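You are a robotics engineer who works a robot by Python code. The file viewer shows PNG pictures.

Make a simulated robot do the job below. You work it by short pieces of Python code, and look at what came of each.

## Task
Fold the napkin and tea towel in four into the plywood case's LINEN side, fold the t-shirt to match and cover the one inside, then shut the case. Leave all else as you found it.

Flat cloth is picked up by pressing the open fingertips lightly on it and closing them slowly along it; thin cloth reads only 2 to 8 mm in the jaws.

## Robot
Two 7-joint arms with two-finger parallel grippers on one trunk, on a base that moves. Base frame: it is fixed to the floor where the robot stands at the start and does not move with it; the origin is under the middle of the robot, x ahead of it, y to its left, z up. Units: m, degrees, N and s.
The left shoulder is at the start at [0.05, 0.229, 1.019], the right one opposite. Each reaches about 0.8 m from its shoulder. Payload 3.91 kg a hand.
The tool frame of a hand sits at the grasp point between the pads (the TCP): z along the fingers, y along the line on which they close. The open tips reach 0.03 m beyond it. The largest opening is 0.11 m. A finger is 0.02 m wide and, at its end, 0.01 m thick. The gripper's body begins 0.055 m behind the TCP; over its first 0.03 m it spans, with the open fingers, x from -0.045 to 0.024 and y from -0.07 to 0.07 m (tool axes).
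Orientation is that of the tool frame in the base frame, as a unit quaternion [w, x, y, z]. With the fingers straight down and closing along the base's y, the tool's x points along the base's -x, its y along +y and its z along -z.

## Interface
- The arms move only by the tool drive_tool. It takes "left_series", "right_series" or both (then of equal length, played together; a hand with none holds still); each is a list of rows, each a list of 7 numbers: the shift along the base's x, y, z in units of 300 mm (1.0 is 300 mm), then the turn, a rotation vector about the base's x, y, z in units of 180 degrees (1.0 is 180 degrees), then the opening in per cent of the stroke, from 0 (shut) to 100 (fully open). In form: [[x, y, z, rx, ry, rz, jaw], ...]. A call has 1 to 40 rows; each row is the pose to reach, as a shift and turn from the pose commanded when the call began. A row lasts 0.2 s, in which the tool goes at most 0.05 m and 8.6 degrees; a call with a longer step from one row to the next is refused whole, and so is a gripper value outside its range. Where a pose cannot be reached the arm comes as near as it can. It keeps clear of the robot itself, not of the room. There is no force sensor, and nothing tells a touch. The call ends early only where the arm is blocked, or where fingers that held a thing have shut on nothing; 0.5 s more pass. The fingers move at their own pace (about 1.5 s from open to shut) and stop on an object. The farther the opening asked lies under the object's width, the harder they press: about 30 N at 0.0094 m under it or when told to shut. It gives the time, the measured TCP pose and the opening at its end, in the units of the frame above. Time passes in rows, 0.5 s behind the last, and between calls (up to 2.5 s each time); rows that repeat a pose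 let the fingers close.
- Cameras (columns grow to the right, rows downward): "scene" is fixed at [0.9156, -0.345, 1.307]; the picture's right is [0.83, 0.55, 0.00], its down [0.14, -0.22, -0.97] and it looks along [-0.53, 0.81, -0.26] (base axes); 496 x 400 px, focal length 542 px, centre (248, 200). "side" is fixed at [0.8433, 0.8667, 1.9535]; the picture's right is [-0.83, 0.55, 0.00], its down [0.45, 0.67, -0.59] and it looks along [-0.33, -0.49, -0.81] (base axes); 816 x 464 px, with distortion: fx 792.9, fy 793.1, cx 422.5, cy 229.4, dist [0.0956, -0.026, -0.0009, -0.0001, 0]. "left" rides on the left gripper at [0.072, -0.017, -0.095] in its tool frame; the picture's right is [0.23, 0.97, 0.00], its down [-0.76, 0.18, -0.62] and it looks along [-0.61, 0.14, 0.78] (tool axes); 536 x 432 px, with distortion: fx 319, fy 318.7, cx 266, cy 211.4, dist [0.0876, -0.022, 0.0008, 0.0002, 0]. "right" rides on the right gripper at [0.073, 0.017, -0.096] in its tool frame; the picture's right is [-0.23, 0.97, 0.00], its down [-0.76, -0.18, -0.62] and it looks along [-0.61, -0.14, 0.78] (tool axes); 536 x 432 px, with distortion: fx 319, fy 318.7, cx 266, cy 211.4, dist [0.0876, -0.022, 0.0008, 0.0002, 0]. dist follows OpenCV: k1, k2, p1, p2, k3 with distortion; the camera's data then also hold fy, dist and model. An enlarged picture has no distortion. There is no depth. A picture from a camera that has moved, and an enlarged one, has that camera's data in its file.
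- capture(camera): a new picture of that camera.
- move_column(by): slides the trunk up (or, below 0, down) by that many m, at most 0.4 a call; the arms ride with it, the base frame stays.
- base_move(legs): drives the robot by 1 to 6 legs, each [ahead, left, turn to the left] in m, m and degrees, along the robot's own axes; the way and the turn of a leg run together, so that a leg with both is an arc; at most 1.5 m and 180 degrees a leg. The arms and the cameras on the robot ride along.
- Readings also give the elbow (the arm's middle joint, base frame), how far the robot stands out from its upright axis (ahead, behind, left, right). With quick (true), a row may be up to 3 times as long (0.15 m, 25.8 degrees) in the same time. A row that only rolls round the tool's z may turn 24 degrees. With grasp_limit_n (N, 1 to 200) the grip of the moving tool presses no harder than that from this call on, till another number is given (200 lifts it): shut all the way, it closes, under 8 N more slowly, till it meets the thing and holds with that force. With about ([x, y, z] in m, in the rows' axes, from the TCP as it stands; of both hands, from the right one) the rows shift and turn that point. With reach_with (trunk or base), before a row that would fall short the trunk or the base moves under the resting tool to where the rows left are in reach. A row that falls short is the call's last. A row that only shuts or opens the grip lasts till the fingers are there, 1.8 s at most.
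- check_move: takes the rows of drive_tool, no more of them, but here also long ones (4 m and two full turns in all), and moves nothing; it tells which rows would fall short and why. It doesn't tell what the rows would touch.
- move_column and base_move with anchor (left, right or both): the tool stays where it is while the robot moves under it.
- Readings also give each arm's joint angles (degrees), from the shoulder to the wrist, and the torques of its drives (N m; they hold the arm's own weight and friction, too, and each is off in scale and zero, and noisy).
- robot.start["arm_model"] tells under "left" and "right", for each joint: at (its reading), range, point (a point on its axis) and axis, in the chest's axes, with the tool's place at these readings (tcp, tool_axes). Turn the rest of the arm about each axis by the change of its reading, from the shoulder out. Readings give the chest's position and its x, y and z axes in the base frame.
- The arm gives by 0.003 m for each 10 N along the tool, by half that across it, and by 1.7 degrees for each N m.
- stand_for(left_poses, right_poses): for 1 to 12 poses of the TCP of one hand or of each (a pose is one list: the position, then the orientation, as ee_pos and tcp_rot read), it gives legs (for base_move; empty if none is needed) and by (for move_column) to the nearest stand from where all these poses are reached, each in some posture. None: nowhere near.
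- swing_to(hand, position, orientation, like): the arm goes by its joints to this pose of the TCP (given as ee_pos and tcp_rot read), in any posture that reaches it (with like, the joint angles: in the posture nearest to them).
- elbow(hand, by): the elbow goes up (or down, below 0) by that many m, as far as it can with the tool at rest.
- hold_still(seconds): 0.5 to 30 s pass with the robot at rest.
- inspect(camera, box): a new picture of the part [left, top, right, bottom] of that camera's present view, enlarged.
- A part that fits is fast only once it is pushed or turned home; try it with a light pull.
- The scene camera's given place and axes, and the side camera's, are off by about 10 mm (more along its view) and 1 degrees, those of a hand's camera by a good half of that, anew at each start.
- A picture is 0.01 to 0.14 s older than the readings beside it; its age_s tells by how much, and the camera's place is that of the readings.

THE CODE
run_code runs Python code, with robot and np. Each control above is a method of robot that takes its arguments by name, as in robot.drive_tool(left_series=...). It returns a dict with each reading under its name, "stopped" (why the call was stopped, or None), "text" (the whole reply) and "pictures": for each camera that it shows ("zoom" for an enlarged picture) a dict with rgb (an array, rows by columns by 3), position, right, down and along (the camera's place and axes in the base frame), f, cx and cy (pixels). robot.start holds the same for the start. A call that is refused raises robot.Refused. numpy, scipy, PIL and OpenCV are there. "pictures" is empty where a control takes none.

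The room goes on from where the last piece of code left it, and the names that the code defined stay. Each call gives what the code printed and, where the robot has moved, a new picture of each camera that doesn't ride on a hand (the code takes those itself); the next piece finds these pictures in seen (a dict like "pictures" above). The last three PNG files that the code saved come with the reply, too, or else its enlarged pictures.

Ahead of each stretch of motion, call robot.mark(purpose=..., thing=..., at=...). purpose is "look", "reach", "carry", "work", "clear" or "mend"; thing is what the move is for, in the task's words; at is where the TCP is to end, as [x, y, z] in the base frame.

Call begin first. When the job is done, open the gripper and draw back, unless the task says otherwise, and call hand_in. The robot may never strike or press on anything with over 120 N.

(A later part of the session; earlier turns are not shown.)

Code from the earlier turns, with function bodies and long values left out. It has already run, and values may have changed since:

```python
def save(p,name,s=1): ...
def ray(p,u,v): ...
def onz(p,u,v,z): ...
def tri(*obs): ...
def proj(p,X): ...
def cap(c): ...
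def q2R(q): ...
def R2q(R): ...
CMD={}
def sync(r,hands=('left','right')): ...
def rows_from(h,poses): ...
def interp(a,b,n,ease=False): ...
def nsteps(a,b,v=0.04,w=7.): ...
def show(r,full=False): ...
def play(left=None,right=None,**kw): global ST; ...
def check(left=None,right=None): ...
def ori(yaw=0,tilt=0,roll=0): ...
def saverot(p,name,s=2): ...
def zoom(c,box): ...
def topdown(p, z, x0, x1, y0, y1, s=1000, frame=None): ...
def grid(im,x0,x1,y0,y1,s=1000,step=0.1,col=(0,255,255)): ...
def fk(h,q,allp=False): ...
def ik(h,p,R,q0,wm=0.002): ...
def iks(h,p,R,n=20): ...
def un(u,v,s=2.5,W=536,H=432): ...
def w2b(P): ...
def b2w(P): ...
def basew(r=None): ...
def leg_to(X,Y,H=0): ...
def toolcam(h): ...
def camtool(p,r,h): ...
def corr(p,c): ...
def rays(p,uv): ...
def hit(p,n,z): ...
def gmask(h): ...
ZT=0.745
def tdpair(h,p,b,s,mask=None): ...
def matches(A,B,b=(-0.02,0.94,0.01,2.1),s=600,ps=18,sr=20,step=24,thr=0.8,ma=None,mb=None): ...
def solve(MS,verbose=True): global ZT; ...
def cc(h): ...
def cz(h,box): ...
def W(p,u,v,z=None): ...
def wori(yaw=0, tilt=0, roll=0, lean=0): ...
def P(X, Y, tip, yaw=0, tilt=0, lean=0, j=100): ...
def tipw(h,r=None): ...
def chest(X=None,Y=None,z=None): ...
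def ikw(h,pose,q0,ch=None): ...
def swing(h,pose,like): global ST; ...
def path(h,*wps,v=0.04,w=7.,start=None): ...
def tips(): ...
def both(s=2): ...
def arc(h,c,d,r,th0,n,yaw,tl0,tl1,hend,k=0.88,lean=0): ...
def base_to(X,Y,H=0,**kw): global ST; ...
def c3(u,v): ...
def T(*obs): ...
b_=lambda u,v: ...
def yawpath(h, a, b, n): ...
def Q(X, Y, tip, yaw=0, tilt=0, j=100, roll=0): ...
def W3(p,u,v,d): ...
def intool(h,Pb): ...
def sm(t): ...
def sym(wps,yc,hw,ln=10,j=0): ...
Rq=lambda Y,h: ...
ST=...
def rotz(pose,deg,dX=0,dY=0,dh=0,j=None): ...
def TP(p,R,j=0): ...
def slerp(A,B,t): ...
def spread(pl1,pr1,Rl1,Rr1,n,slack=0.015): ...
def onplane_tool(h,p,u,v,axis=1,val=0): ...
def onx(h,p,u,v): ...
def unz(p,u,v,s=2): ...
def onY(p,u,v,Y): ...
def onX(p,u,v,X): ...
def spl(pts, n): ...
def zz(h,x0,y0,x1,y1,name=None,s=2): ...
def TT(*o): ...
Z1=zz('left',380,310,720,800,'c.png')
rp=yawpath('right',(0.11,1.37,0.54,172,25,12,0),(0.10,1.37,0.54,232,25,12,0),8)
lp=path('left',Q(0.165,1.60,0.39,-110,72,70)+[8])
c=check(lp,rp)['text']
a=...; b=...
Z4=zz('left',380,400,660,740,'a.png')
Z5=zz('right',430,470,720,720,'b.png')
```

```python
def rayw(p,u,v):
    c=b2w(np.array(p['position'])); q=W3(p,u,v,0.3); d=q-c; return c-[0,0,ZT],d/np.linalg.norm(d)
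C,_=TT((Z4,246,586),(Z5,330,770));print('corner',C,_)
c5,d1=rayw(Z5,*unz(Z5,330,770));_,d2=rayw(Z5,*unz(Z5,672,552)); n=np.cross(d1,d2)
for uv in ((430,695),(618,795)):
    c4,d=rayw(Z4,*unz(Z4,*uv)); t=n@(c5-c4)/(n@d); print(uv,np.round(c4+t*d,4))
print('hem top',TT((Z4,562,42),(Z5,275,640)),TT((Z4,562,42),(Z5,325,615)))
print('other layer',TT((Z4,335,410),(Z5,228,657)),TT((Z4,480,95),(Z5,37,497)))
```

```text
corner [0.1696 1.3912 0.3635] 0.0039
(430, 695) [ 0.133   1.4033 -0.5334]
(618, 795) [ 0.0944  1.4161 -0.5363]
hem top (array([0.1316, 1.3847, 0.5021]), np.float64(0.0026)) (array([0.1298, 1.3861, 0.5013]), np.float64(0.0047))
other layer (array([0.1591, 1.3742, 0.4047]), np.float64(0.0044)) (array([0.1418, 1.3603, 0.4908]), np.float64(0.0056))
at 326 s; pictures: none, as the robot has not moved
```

```python
def rayw(p,u,v):
    c=b2w(np.array(p['position']))-[0,0,ZT]; q=W3(p,u,v,0.3); d=q-c; return c,d/np.linalg.norm(d)
c5,d1=rayw(Z5,*unz(Z5,330,770));_,d2=rayw(Z5,*unz(Z5,672,552)); n=np.cross(d1,d2)
for uv in ((246,586),(430,695),(618,795)):
    c4,d=rayw(Z4,*unz(Z4,*uv)); t=n@(c5-c4)/(n@d); print(uv,np.round(c4+t*d,4))
Z4=zz('left',380,400,660,740,'a.png'); Z5=zz('right',430,470,720,720,'b.png')
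```

```text
(246, 586) [0.1733 1.3889 0.3645]
(430, 695) [0.1329 1.4027 0.3519]
(618, 795) [0.0943 1.4157 0.3417]
at 326 s; pictures: a.png, b.png
```

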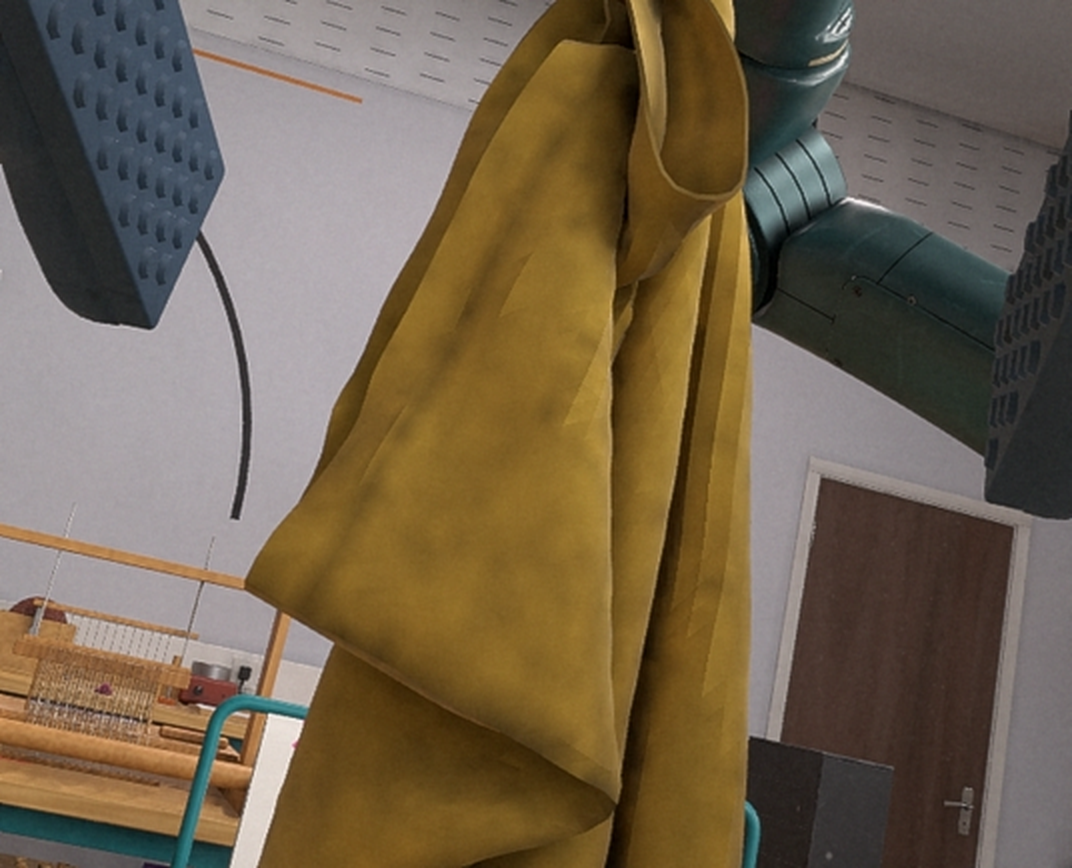

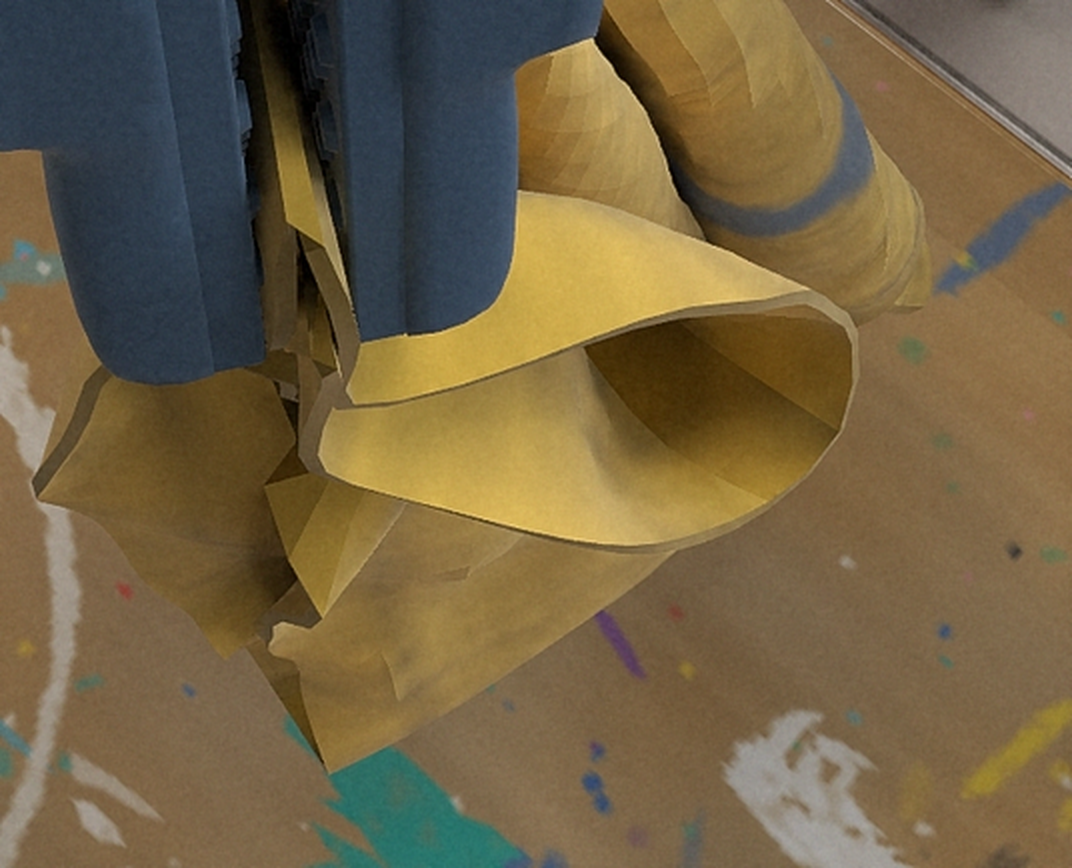

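```python
for uv in ((645,838),(428,805),(315,765),(575,385),(612,432)):
    print(uv,[onY(Z1,*unz(Z1,*uv),Y) for Y in (0.70,0.74,0.78)])
Z6=zz('left',330,700,640,862,'a.png')
```

```text
(645, 838) [array([0.0624, 0.7   , 0.141 ]), array([0.0645, 0.74  , 0.1584]), array([0.0665, 0.78  , 0.1758])]
(428, 805) [array([0.1615, 0.7   , 0.1316]), array([0.1562, 0.74  , 0.1497]), array([0.1508, 0.78  , 0.1678])]
(315, 765) [array([0.2174, 0.7   , 0.1366]), array([0.2078, 0.74  , 0.1543]), array([0.1982, 0.78  , 0.172 ])]
(575, 385) [array([0.1291, 0.7   , 0.3333]), array([0.1261, 0.74  , 0.3363]), array([0.1231, 0.78  , 0.3393])]
(612, 432) [array([0.1085, 0.7   , 0.3154]), array([0.107 , 0.74  , 0.3197]), array([0.1056, 0.78  , 0.3241])]
at 326 s; pictures: a.png
```

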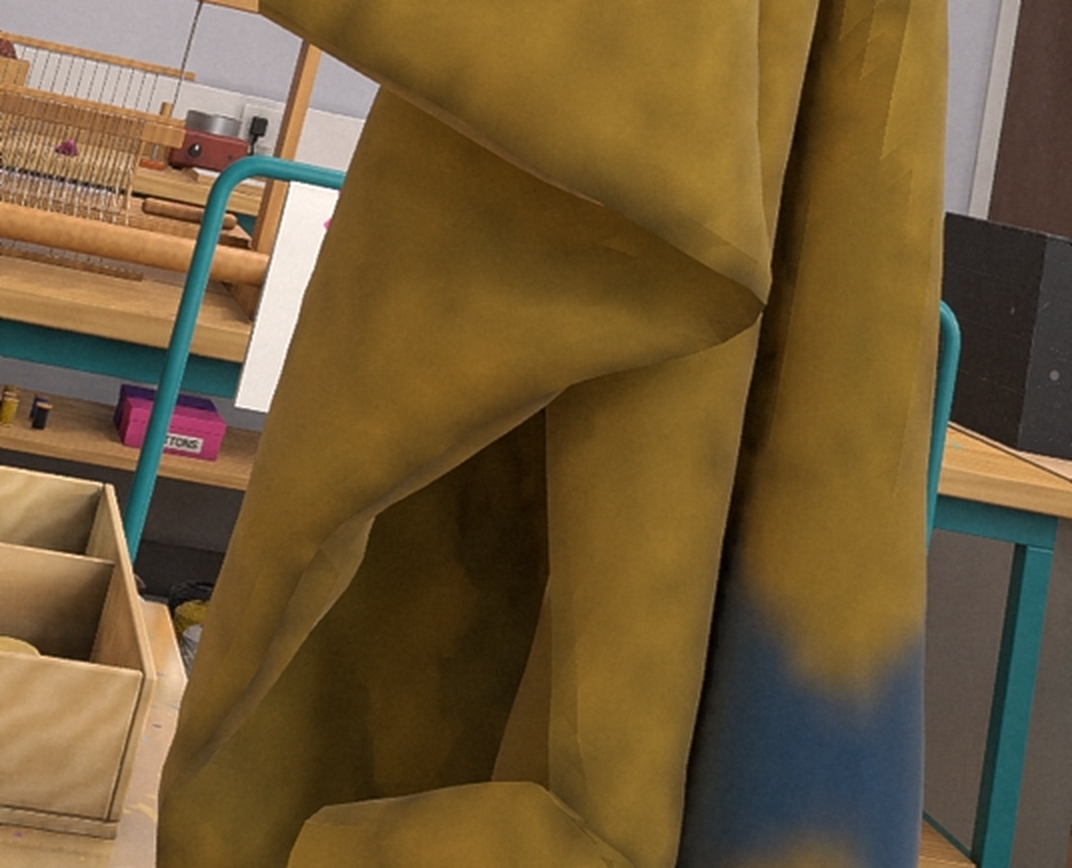

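```python
pb=P(0.11,1.37,0.54,172,25,12,0)
def qpath(h,ps):
    q=ST[h+'_joint angles']
    for p in ps:
        r=ikw(h,p,q); q=r[0] if isinstance(r,tuple) else r
    return np.round(q,0)
for deg,dX,dY,dh in ((60,0,0.02,0),(75,0,0.04,-0.02),(90,0.0,0.06,-0.02),(90,0.04,0.10,-0.02)):
    rp=path('right',rotz(pb,deg,dX,dY,dh))
    print(deg,len(rp),check(None,rp)['text'][:300],qpath('right',rp))
```

```text
every row is in reach
60 4 every row is in reach [ 110.   37.  -63.   90.  121. -102. -166.]
every row is in reach
75 5 every row is in reach [  94.   25.  -43.   88.  111. -115. -172.]
right hand would fall short: row 5, 6, 7 (row 5: joint 6, 7 at its end (1 is at the shoulder); short by 0.011 m and 8.0 degrees; another posture of the arm reaches the last pose; with reach_with the robot looks for a place from which the rows are in reach)
90 7 right hand would fall short: row 5, 6, 7 (row 5: joint 6, 7 at its end (1 is at the shoulder); short by 0.011 m and 8.0 degrees; another posture of the arm reaches the last pose; with reach_with the robot looks for a place from which the rows are in reach) [  93.   20.  -41.   88.  112. -115. -172.]
right hand would fall short: row 4, 5, 6, 7 (row 4: joint 6, 7 at its end (1 is at the shoulder); short by 0.013 m and 5.0 degrees; another posture of the arm reaches the last pose; with reach_with the robot looks for a place from which the rows are in reach)
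90 7 right hand would fall short: row 4, 5, 6, 7 (row 4: joint 6, 7 at its end (1 is at the shoulder); short by 0.013 m and 5.0 degrees; another posture of the arm reaches the last pose; with reach_with the robot looks for a place from which the rows are in reach) [  93.   13.  -40.   80.  104. -115. -172.]
at 326 s; pictures: scene, side
```

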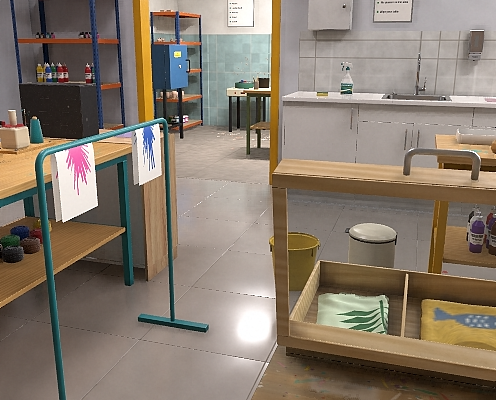

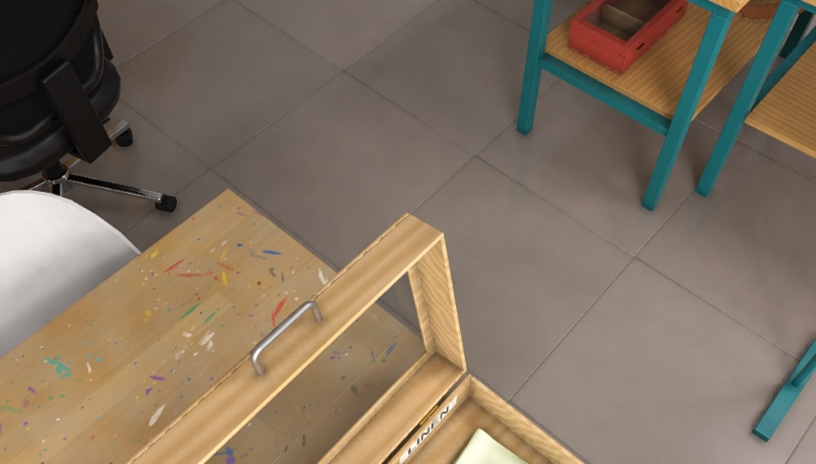

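```python
rp=path('right',rotz(pb,63,-0.02,0.01,-0.005)+[6])
c=check(None,rp)['text'];print(c[:300],qpath('right',rp))
if 'every row' in c:
    play(None,rp); tips()
    a,b=both()
```

```text
every row is in reach
every row is in reach [ 108.   40.  -60.   95.  123. -103. -166.]
t 327.6 stopped None base [1.7212, 1.4751, -74.5] chest z 1.2013
  left [1.9831, 1.0484, 1.15] err [ 0.0004  0.0005 -0.0004] rerr 0.2 w 0.0772 q [76.3, 45.6, -66.6, 78.4, 148.3, -84.6, -76.4]
  right [1.7099, 1.0618, 1.3134] err [0.001  0.0004 0.0006] rerr 0.2 w 0.0041 q [107.5, 39.3, -59.2, 94.7, 122.1, -103.0, -165.6]
tips L [0.1647 1.6005 0.3896] R [0.0899 1.3811 0.5357] torq [12.5, 0.92, 4.68, 0.52, 0.8, 0.15, 0.03] [7.8, -1.1, 7.53, -1.88, 0.08, 0.77, 0.0]
at 328 s; pictures: scene, side, a.png, b.png
```

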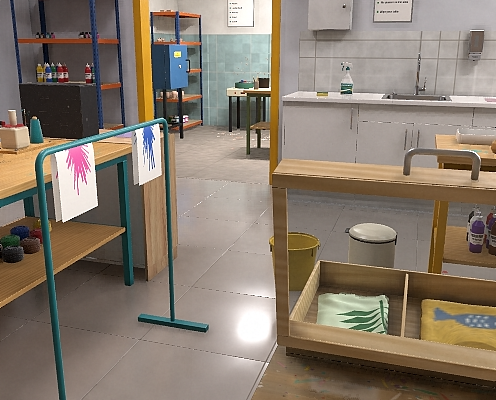

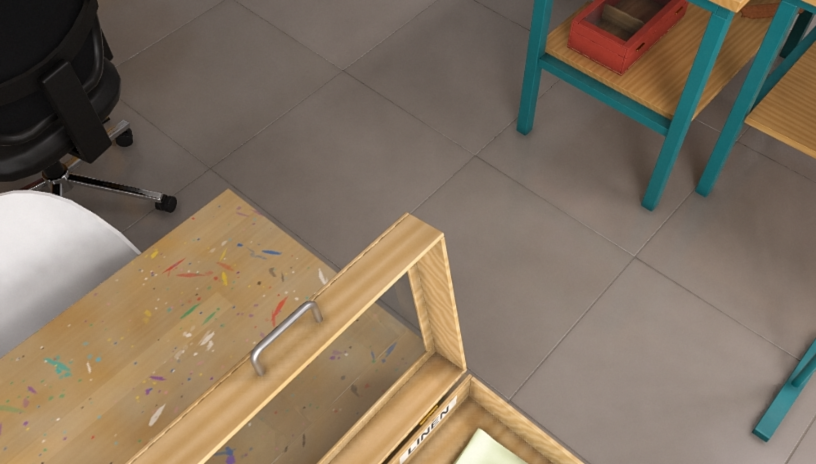

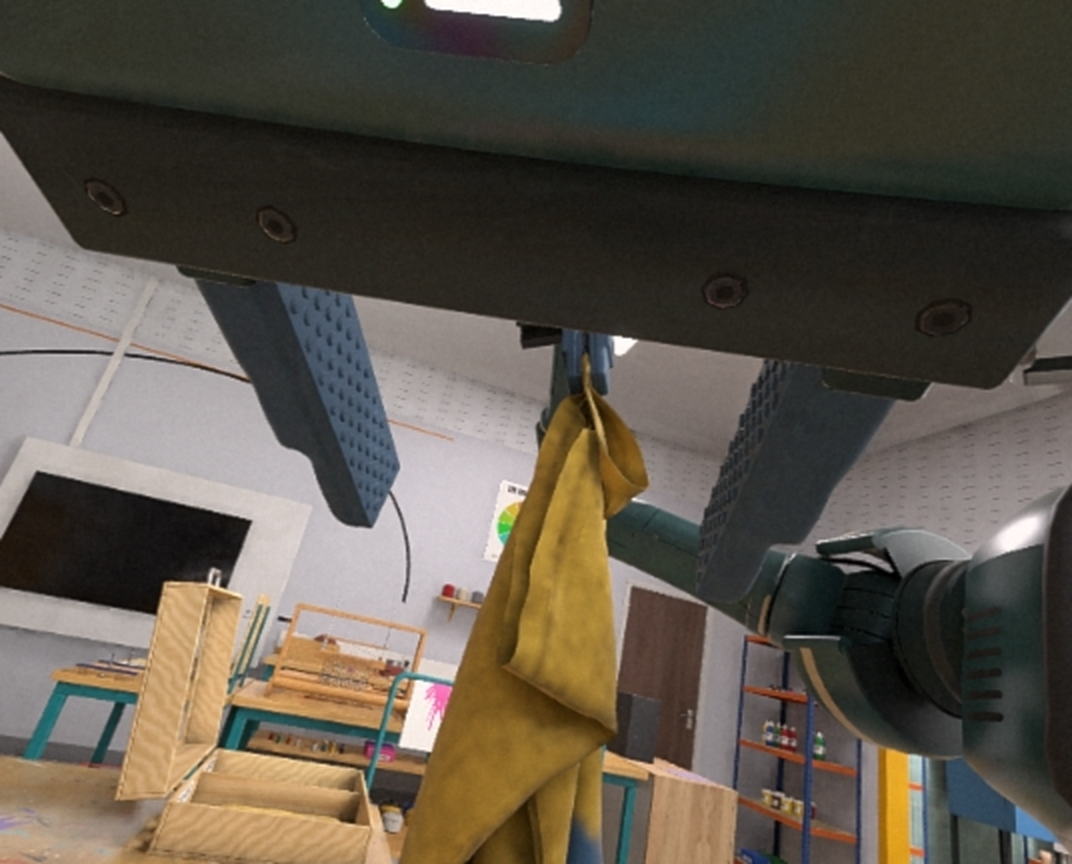

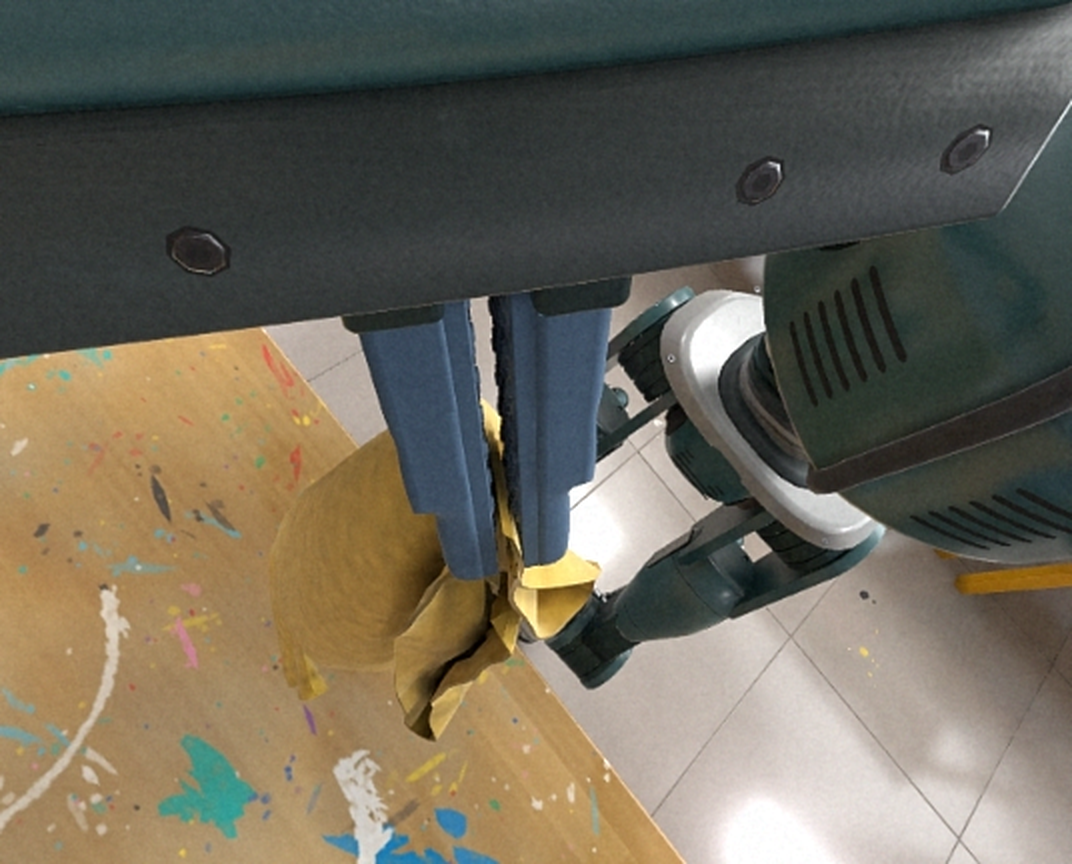

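```python
Z4=zz('left',420,420,700,760,'a.png'); Z5=zz('right',360,530,640,770,'b.png')
```

```text
at 329 s; pictures: a.png, b.png
```

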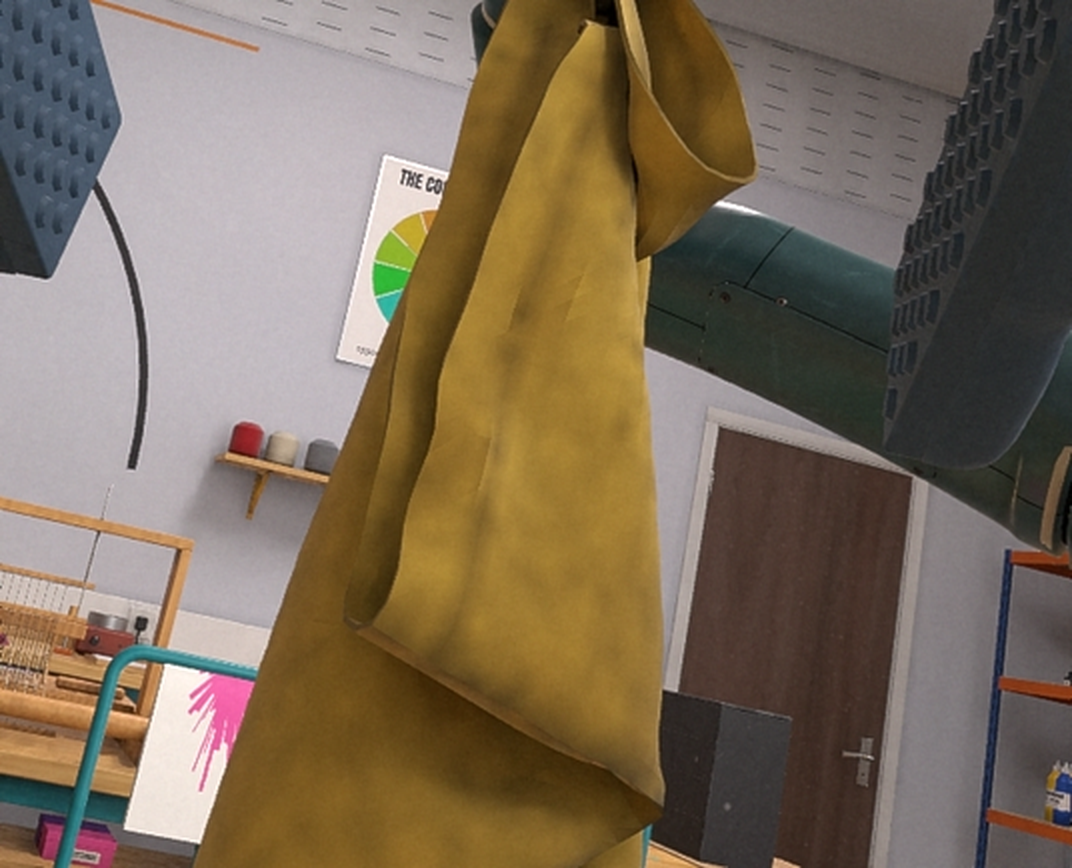

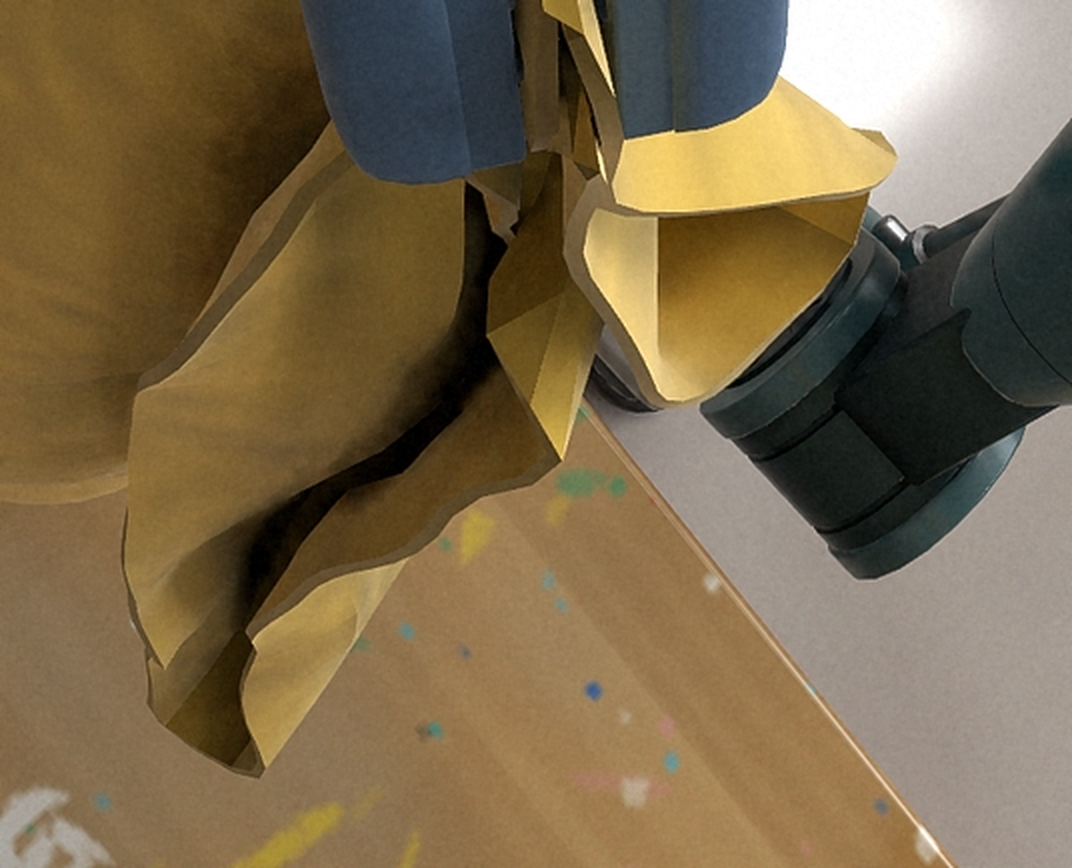

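```python
C,e=TT((Z4,358,627),(Z5,255,774));print('corner',C,e)
c5,d1=rayw(Z5,*unz(Z5,262,772));_,d2=rayw(Z5,*unz(Z5,405,563)); n=np.cross(d1,d2)
for uv in ((365,627),(450,680),(662,805)):
    c4,d=rayw(Z4,*unz(Z4,*uv)); t=n@(c5-c4)/(n@d); print(uv,np.round(c4+t*d,4))
print('hem top',TT((Z4,585,22),(Z5,560,460)))
print('hem mid',TT((Z4,440,380),(Z5,250,635)), 'far layer',TT((Z4,400,330),(Z5,160,665)))
for yaw in (-115,-125,-135):
  for tilt in (75,90):
    d=np.array([np.cos(np.radians(yaw)),np.sin(np.radians(yaw))]); g=C[:2]+0.022*d
    lp=path('left',Q(*(g-0.07*d),C[2]+0.01,yaw,tilt,55),Q(*g,C[2]+0.01,yaw,tilt,55))
    print(yaw,tilt,check(lp,None)['text'][:200],qpath('left',lp))
```

```text
corner [0.1282 1.4363 0.3571] 0.0061
(365, 627) [0.134  1.441  0.3568]
(450, 680) [0.1157 1.4379 0.3512]
(662, 805) [0.0679 1.4295 0.3376]
hem top (array([0.1035, 1.4073, 0.4969]), np.float64(0.0046))
hem mid (array([0.1207, 1.4159, 0.4072]), np.float64(0.0042)) far layer (array([0.13  , 1.4109, 0.4157]), np.float64(0.0044))
every row is in reach
-115 75 every row is in reach [ 58.  17. -45.  85. 119. -79. -59.]
every row is in reach
-115 90 every row is in reach [ 48.  13. -36.  83. 123. -79. -65.]
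every row is in reach
-125 75 every row is in reach [ 63.  14. -49.  75. 126. -88. -67.]
every row is in reach
-125 90 every row is in reach [ 54.  10. -41.  72. 130. -89. -70.]
every row is in reach
-135 75 every row is in reach [ 69.  10. -55.  64. 133. -97. -75.]
every row is in reach
-135 90 every row is in reach [ 60.   6. -46.  60. 136. -99. -76.]
at 329 s; pictures: scene, side
```

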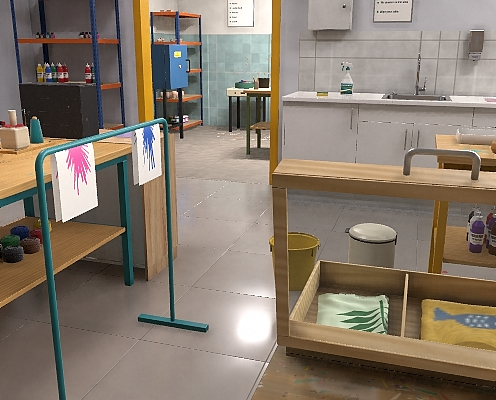

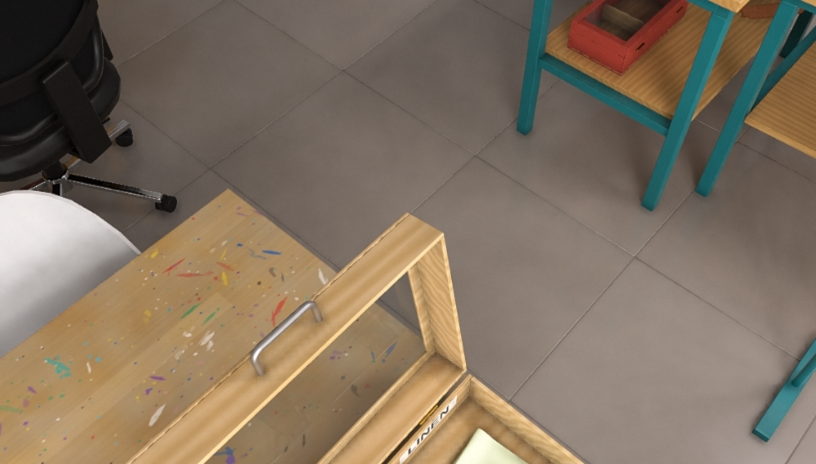

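```python
C=np.array([0.131,1.438,0.357]); yaw=-143; d=np.array([np.cos(np.radians(yaw)),np.sin(np.radians(yaw))])
g=C[:2]-0.035*d
lp=path('left',Q(*g,0.367,yaw,85,55)+[8])
c=check(lp,None)['text'];print(c[:300],qpath('left',lp))
if 'every row' in c:
    play(lp,None); tips()
    a,b=both()
```

```text
left hand would fall short: row 8 (row 8: joint 6 at its end (1 is at the shoulder); short by 0.006 m and 1.0 degrees; no clear posture reaches the last pose from here; it does with the base 0.1 m ahead and 0.0 to the left; it does with the tool turned by [-1.0, 1.0, 15.0] degrees about the base axes; with reach_with the robot looks for a place from which the rows are in reach)
left hand would fall short: row 8 (row 8: joint 6 at its end (1 is at the shoulder); short by 0.006 m and 1.0 degrees; no clear posture reaches the last pose from here; it does with the base 0.1 m ahead and 0.0 to the left; it does with the tool turned by [-1.0, 1.0, 15.0] degrees about the base axe [  82.    2.  -84.   29.  164. -115.  -97.]
at 329 s; pictures: scene, side
```

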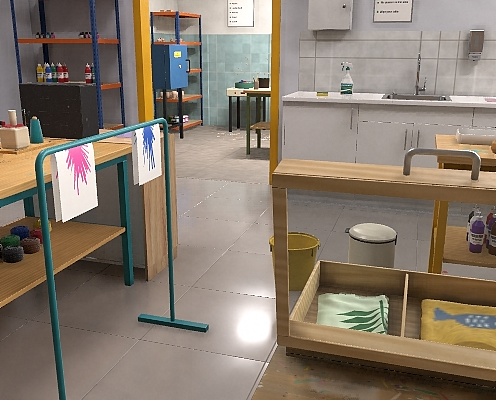

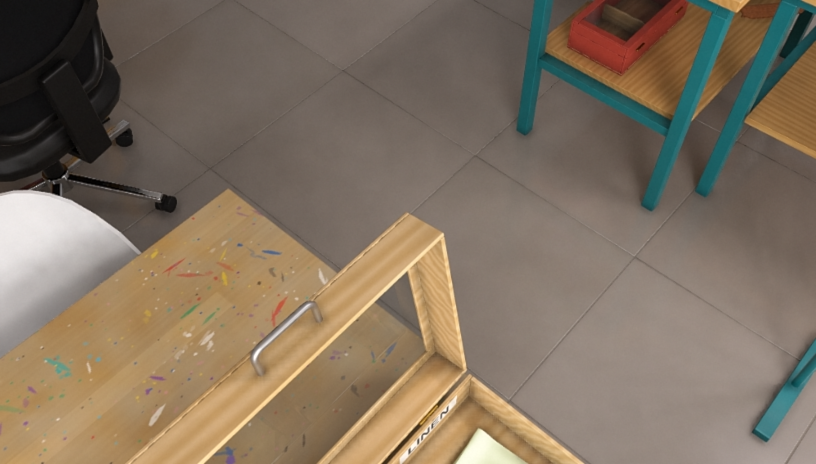

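```python
C=np.array([0.091,1.438,0.357]); yaw=-140; d=np.array([np.cos(np.radians(yaw)),np.sin(np.radians(yaw))])
g=C[:2]-0.035*d
lp=path('left',Q(*g,0.367,yaw,85,55)+[9])
rp=path('right',rotz(CMD['right'],0,-0.04,0,0)+[7])
c=check(lp,rp)['text'];print(c[:300],qpath('left',lp),qpath('right',rp))
if 'every row' in c:
    play(lp,rp); tips()
    a,b=both()
```

```text
every row is in reach
every row is in reach [  66.   10.  -52.   57.  139. -107.  -79.] [ 108.   42.  -58.  103.  126. -102. -160.]
t 330.8 stopped None base [1.7212, 1.4751, -74.5] chest z 1.2012
  left [1.8322, 1.0426, 1.1204] err [ 0.0004  0.0004 -0.0004] rerr 0.4 w 0.0621 q [72.1, 13.6, -66.1, 56.9, 150.7, -102.4, -85.3]
  right [1.6993, 1.0998, 1.3126] err [ 0.0009 -0.0002 -0.0002] rerr 0.1 w 0.0041 q [107.8, 42.1, -56.8, 102.7, 125.4, -101.8, -159.4]
tips L [0.1176 1.4609 0.3665] R [0.0504 1.3808 0.5349] torq [14.96, -1.18, 3.72, 1.49, 0.81, -0.05, 0.07] [7.43, -0.91, 7.1, -2.78, 0.12, 0.8, 0.0]
at 331 s; pictures: scene, side, a.png, b.png
```

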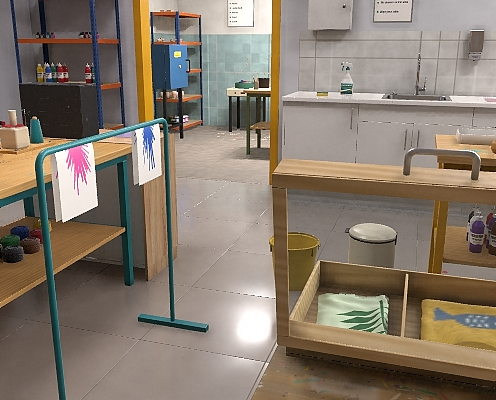

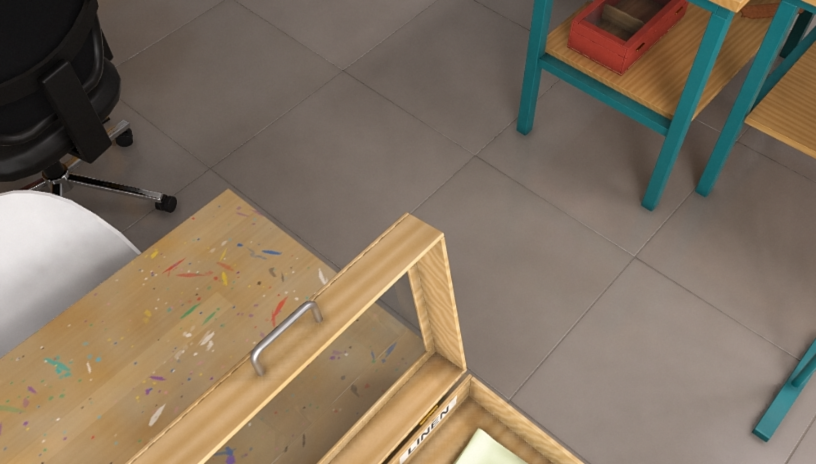

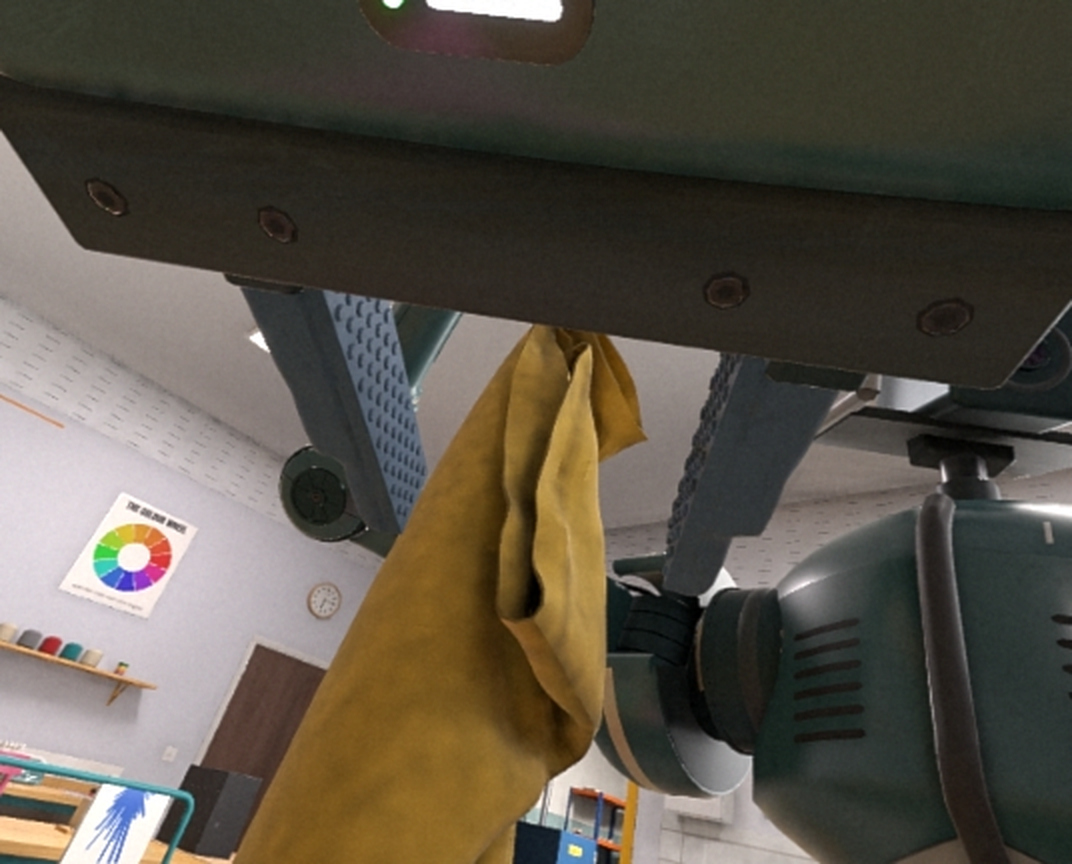

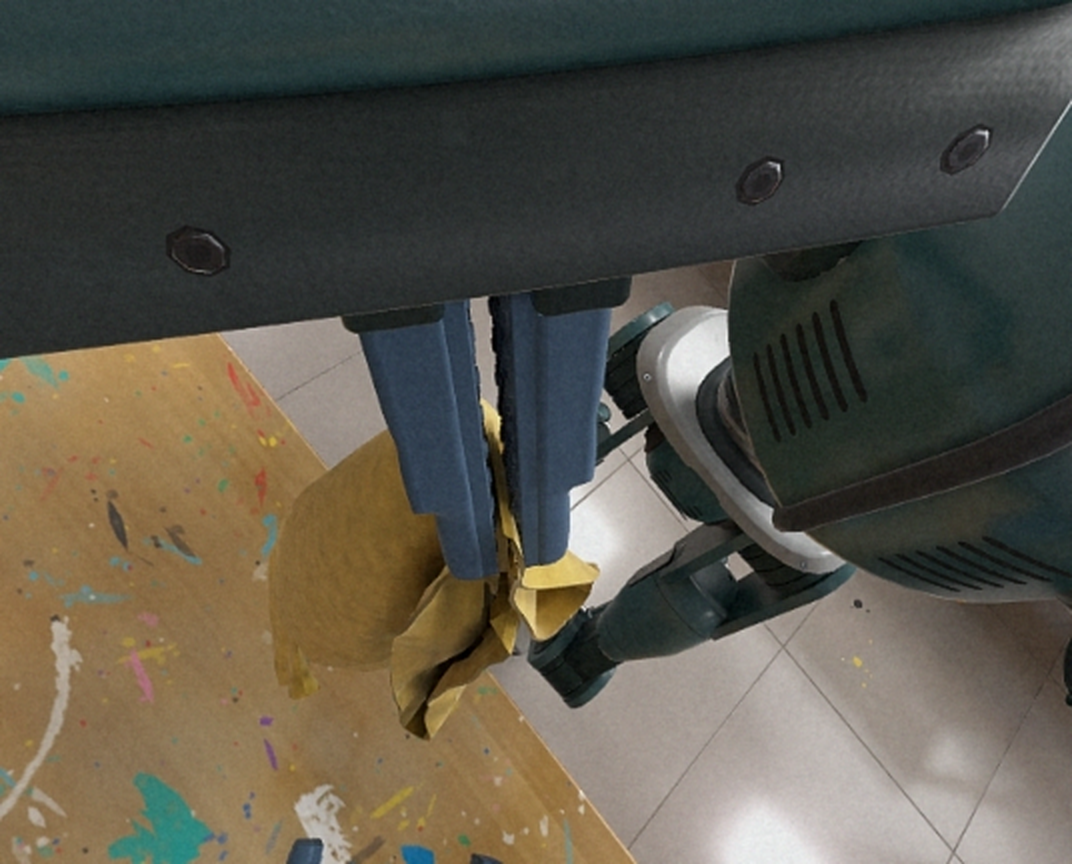

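```python
a,b=both()
Z4=zz('left',380,430,720,760,'a.png'); Z5=zz('right',260,600,540,862,'b.png')
x,e=tri((a,*un(514,621,2)),(b,*un(425,738,2)));print(b2w(x)-[0,0,ZT],e,intool('left',x))
```

```text
[0.0833 1.4322 0.3566] [0.00539735754770113, 0.00539735754770086] [ 0.0058 -0.0001  0.0754]
at 333 s; pictures: a.png, b.png
```

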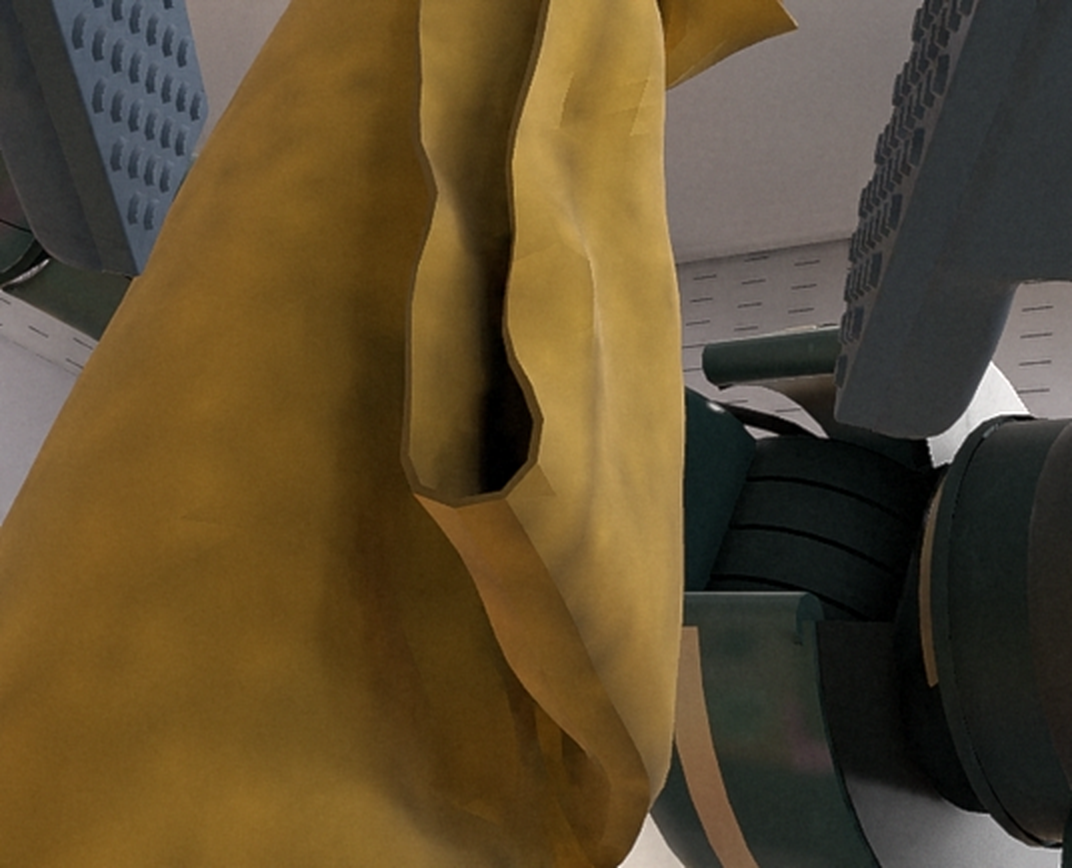

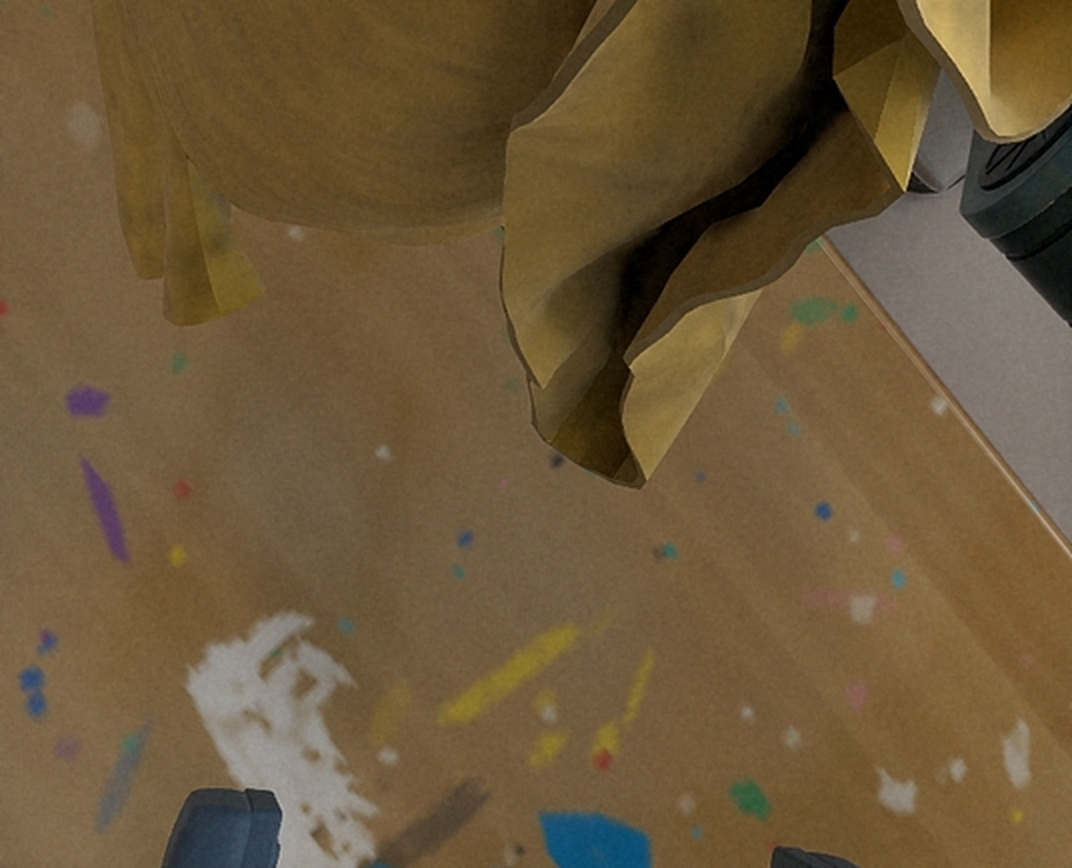

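```python
p0_,R0,_=CMD['left']
p1=p0_+R0.apply([-0.008,-0.003,0.073])
lp=path('left',[p1,R0,50,4],[p1,R0,0,3],[p1,R0,0,1])
c=check(lp,None)['text'];print(c[:200])
if 'every row' in c:
    play(lp,None); tips()
    a,b=both()
```

```text
every row is in reach
every row is in reach
t 340.1 stopped None base [1.7212, 1.4751, -74.5] chest z 1.2017
  left [1.7734, 1.0861, 1.1219] err [ 0.0001 -0.0004 -0.0005] rerr 0.3 w 0.0029 q [66.0, 14.0, -62.7, 73.7, 145.9, -90.4, -77.9]
  right [1.6989, 1.1002, 1.3122] err [ 0.0005  0.0002 -0.0006] rerr 0.1 w 0.0041 q [107.7, 42.2, -56.8, 102.9, 125.4, -101.7, -159.3]
tips L [0.0601 1.4156 0.368 ] R [0.0499 1.3805 0.5345] torq [13.09, -1.4, 3.98, 2.05, 0.85, 0.15, 0.04] [7.3, -1.15, 7.01, -2.85, 0.12, 0.74, 0.04]
at 340 s; pictures: scene, side, a.png, b.png
```

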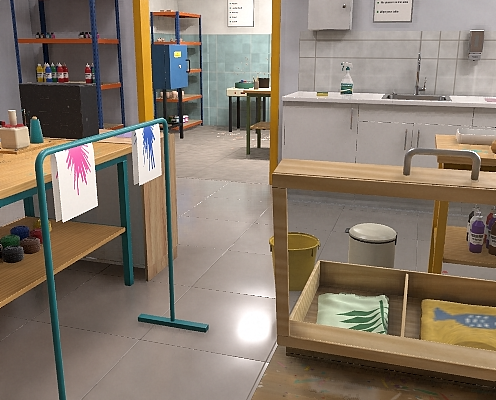

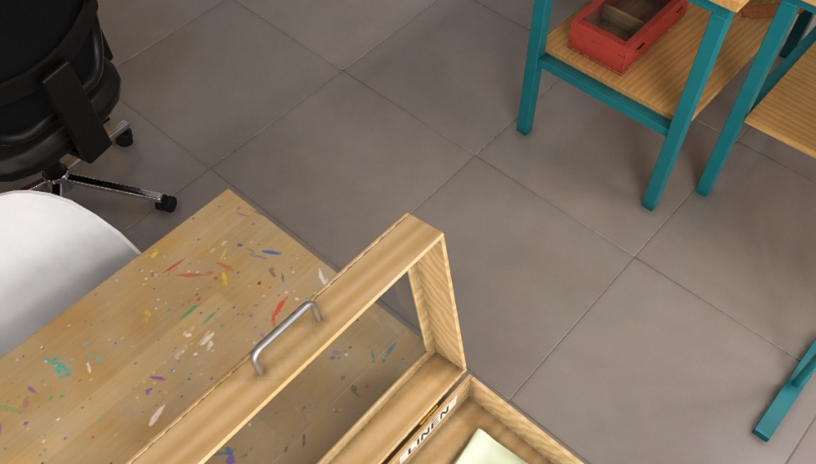

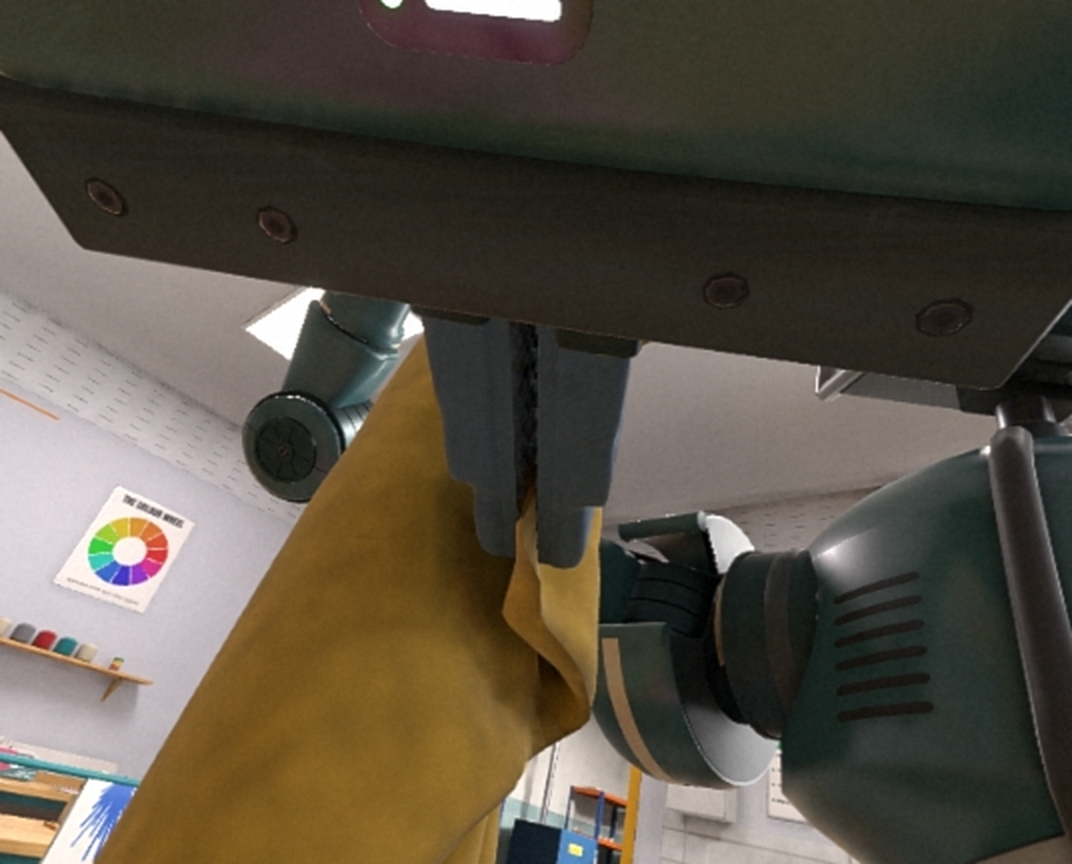

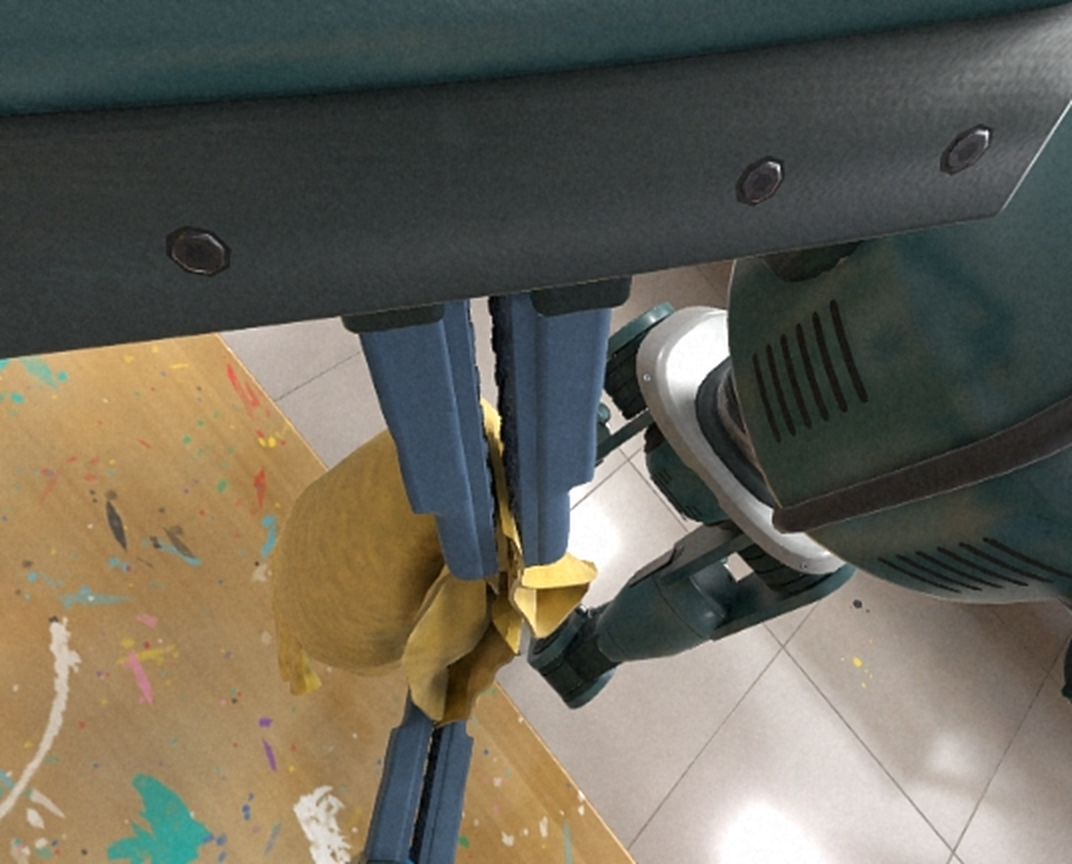

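```python
L1=Q(0.10,1.56,0.56,-90,35,0)
lp=path('left',Q(0.10,1.50,0.44,-115,68,0)+[5],L1+[7])
R1=rotz(CMD['right'],-10,0.02,0.02,-0.07)
rp=path('right',R1+[12])
print(check(lp,rp)['text'][:300],qpath('left',lp),qpath('right',rp))
print([round(float(np.linalg.norm((l[0]+l[1].apply([0,0,.03]))-(r[0]+r[1].apply([0,0,.03])))),3) for l,r in zip(lp,rp)])
```

```text
every row is in reach
every row is in reach [114.  38. -68.  90. 128. -93. -22.] [ 103.   45.  -64.  113.  116.  -91. -151.]
[0.155, 0.144, 0.136, 0.133, 0.136, 0.132, 0.132, 0.136, 0.144, 0.156, 0.171, 0.188]
at 340 s; pictures: scene, side
```

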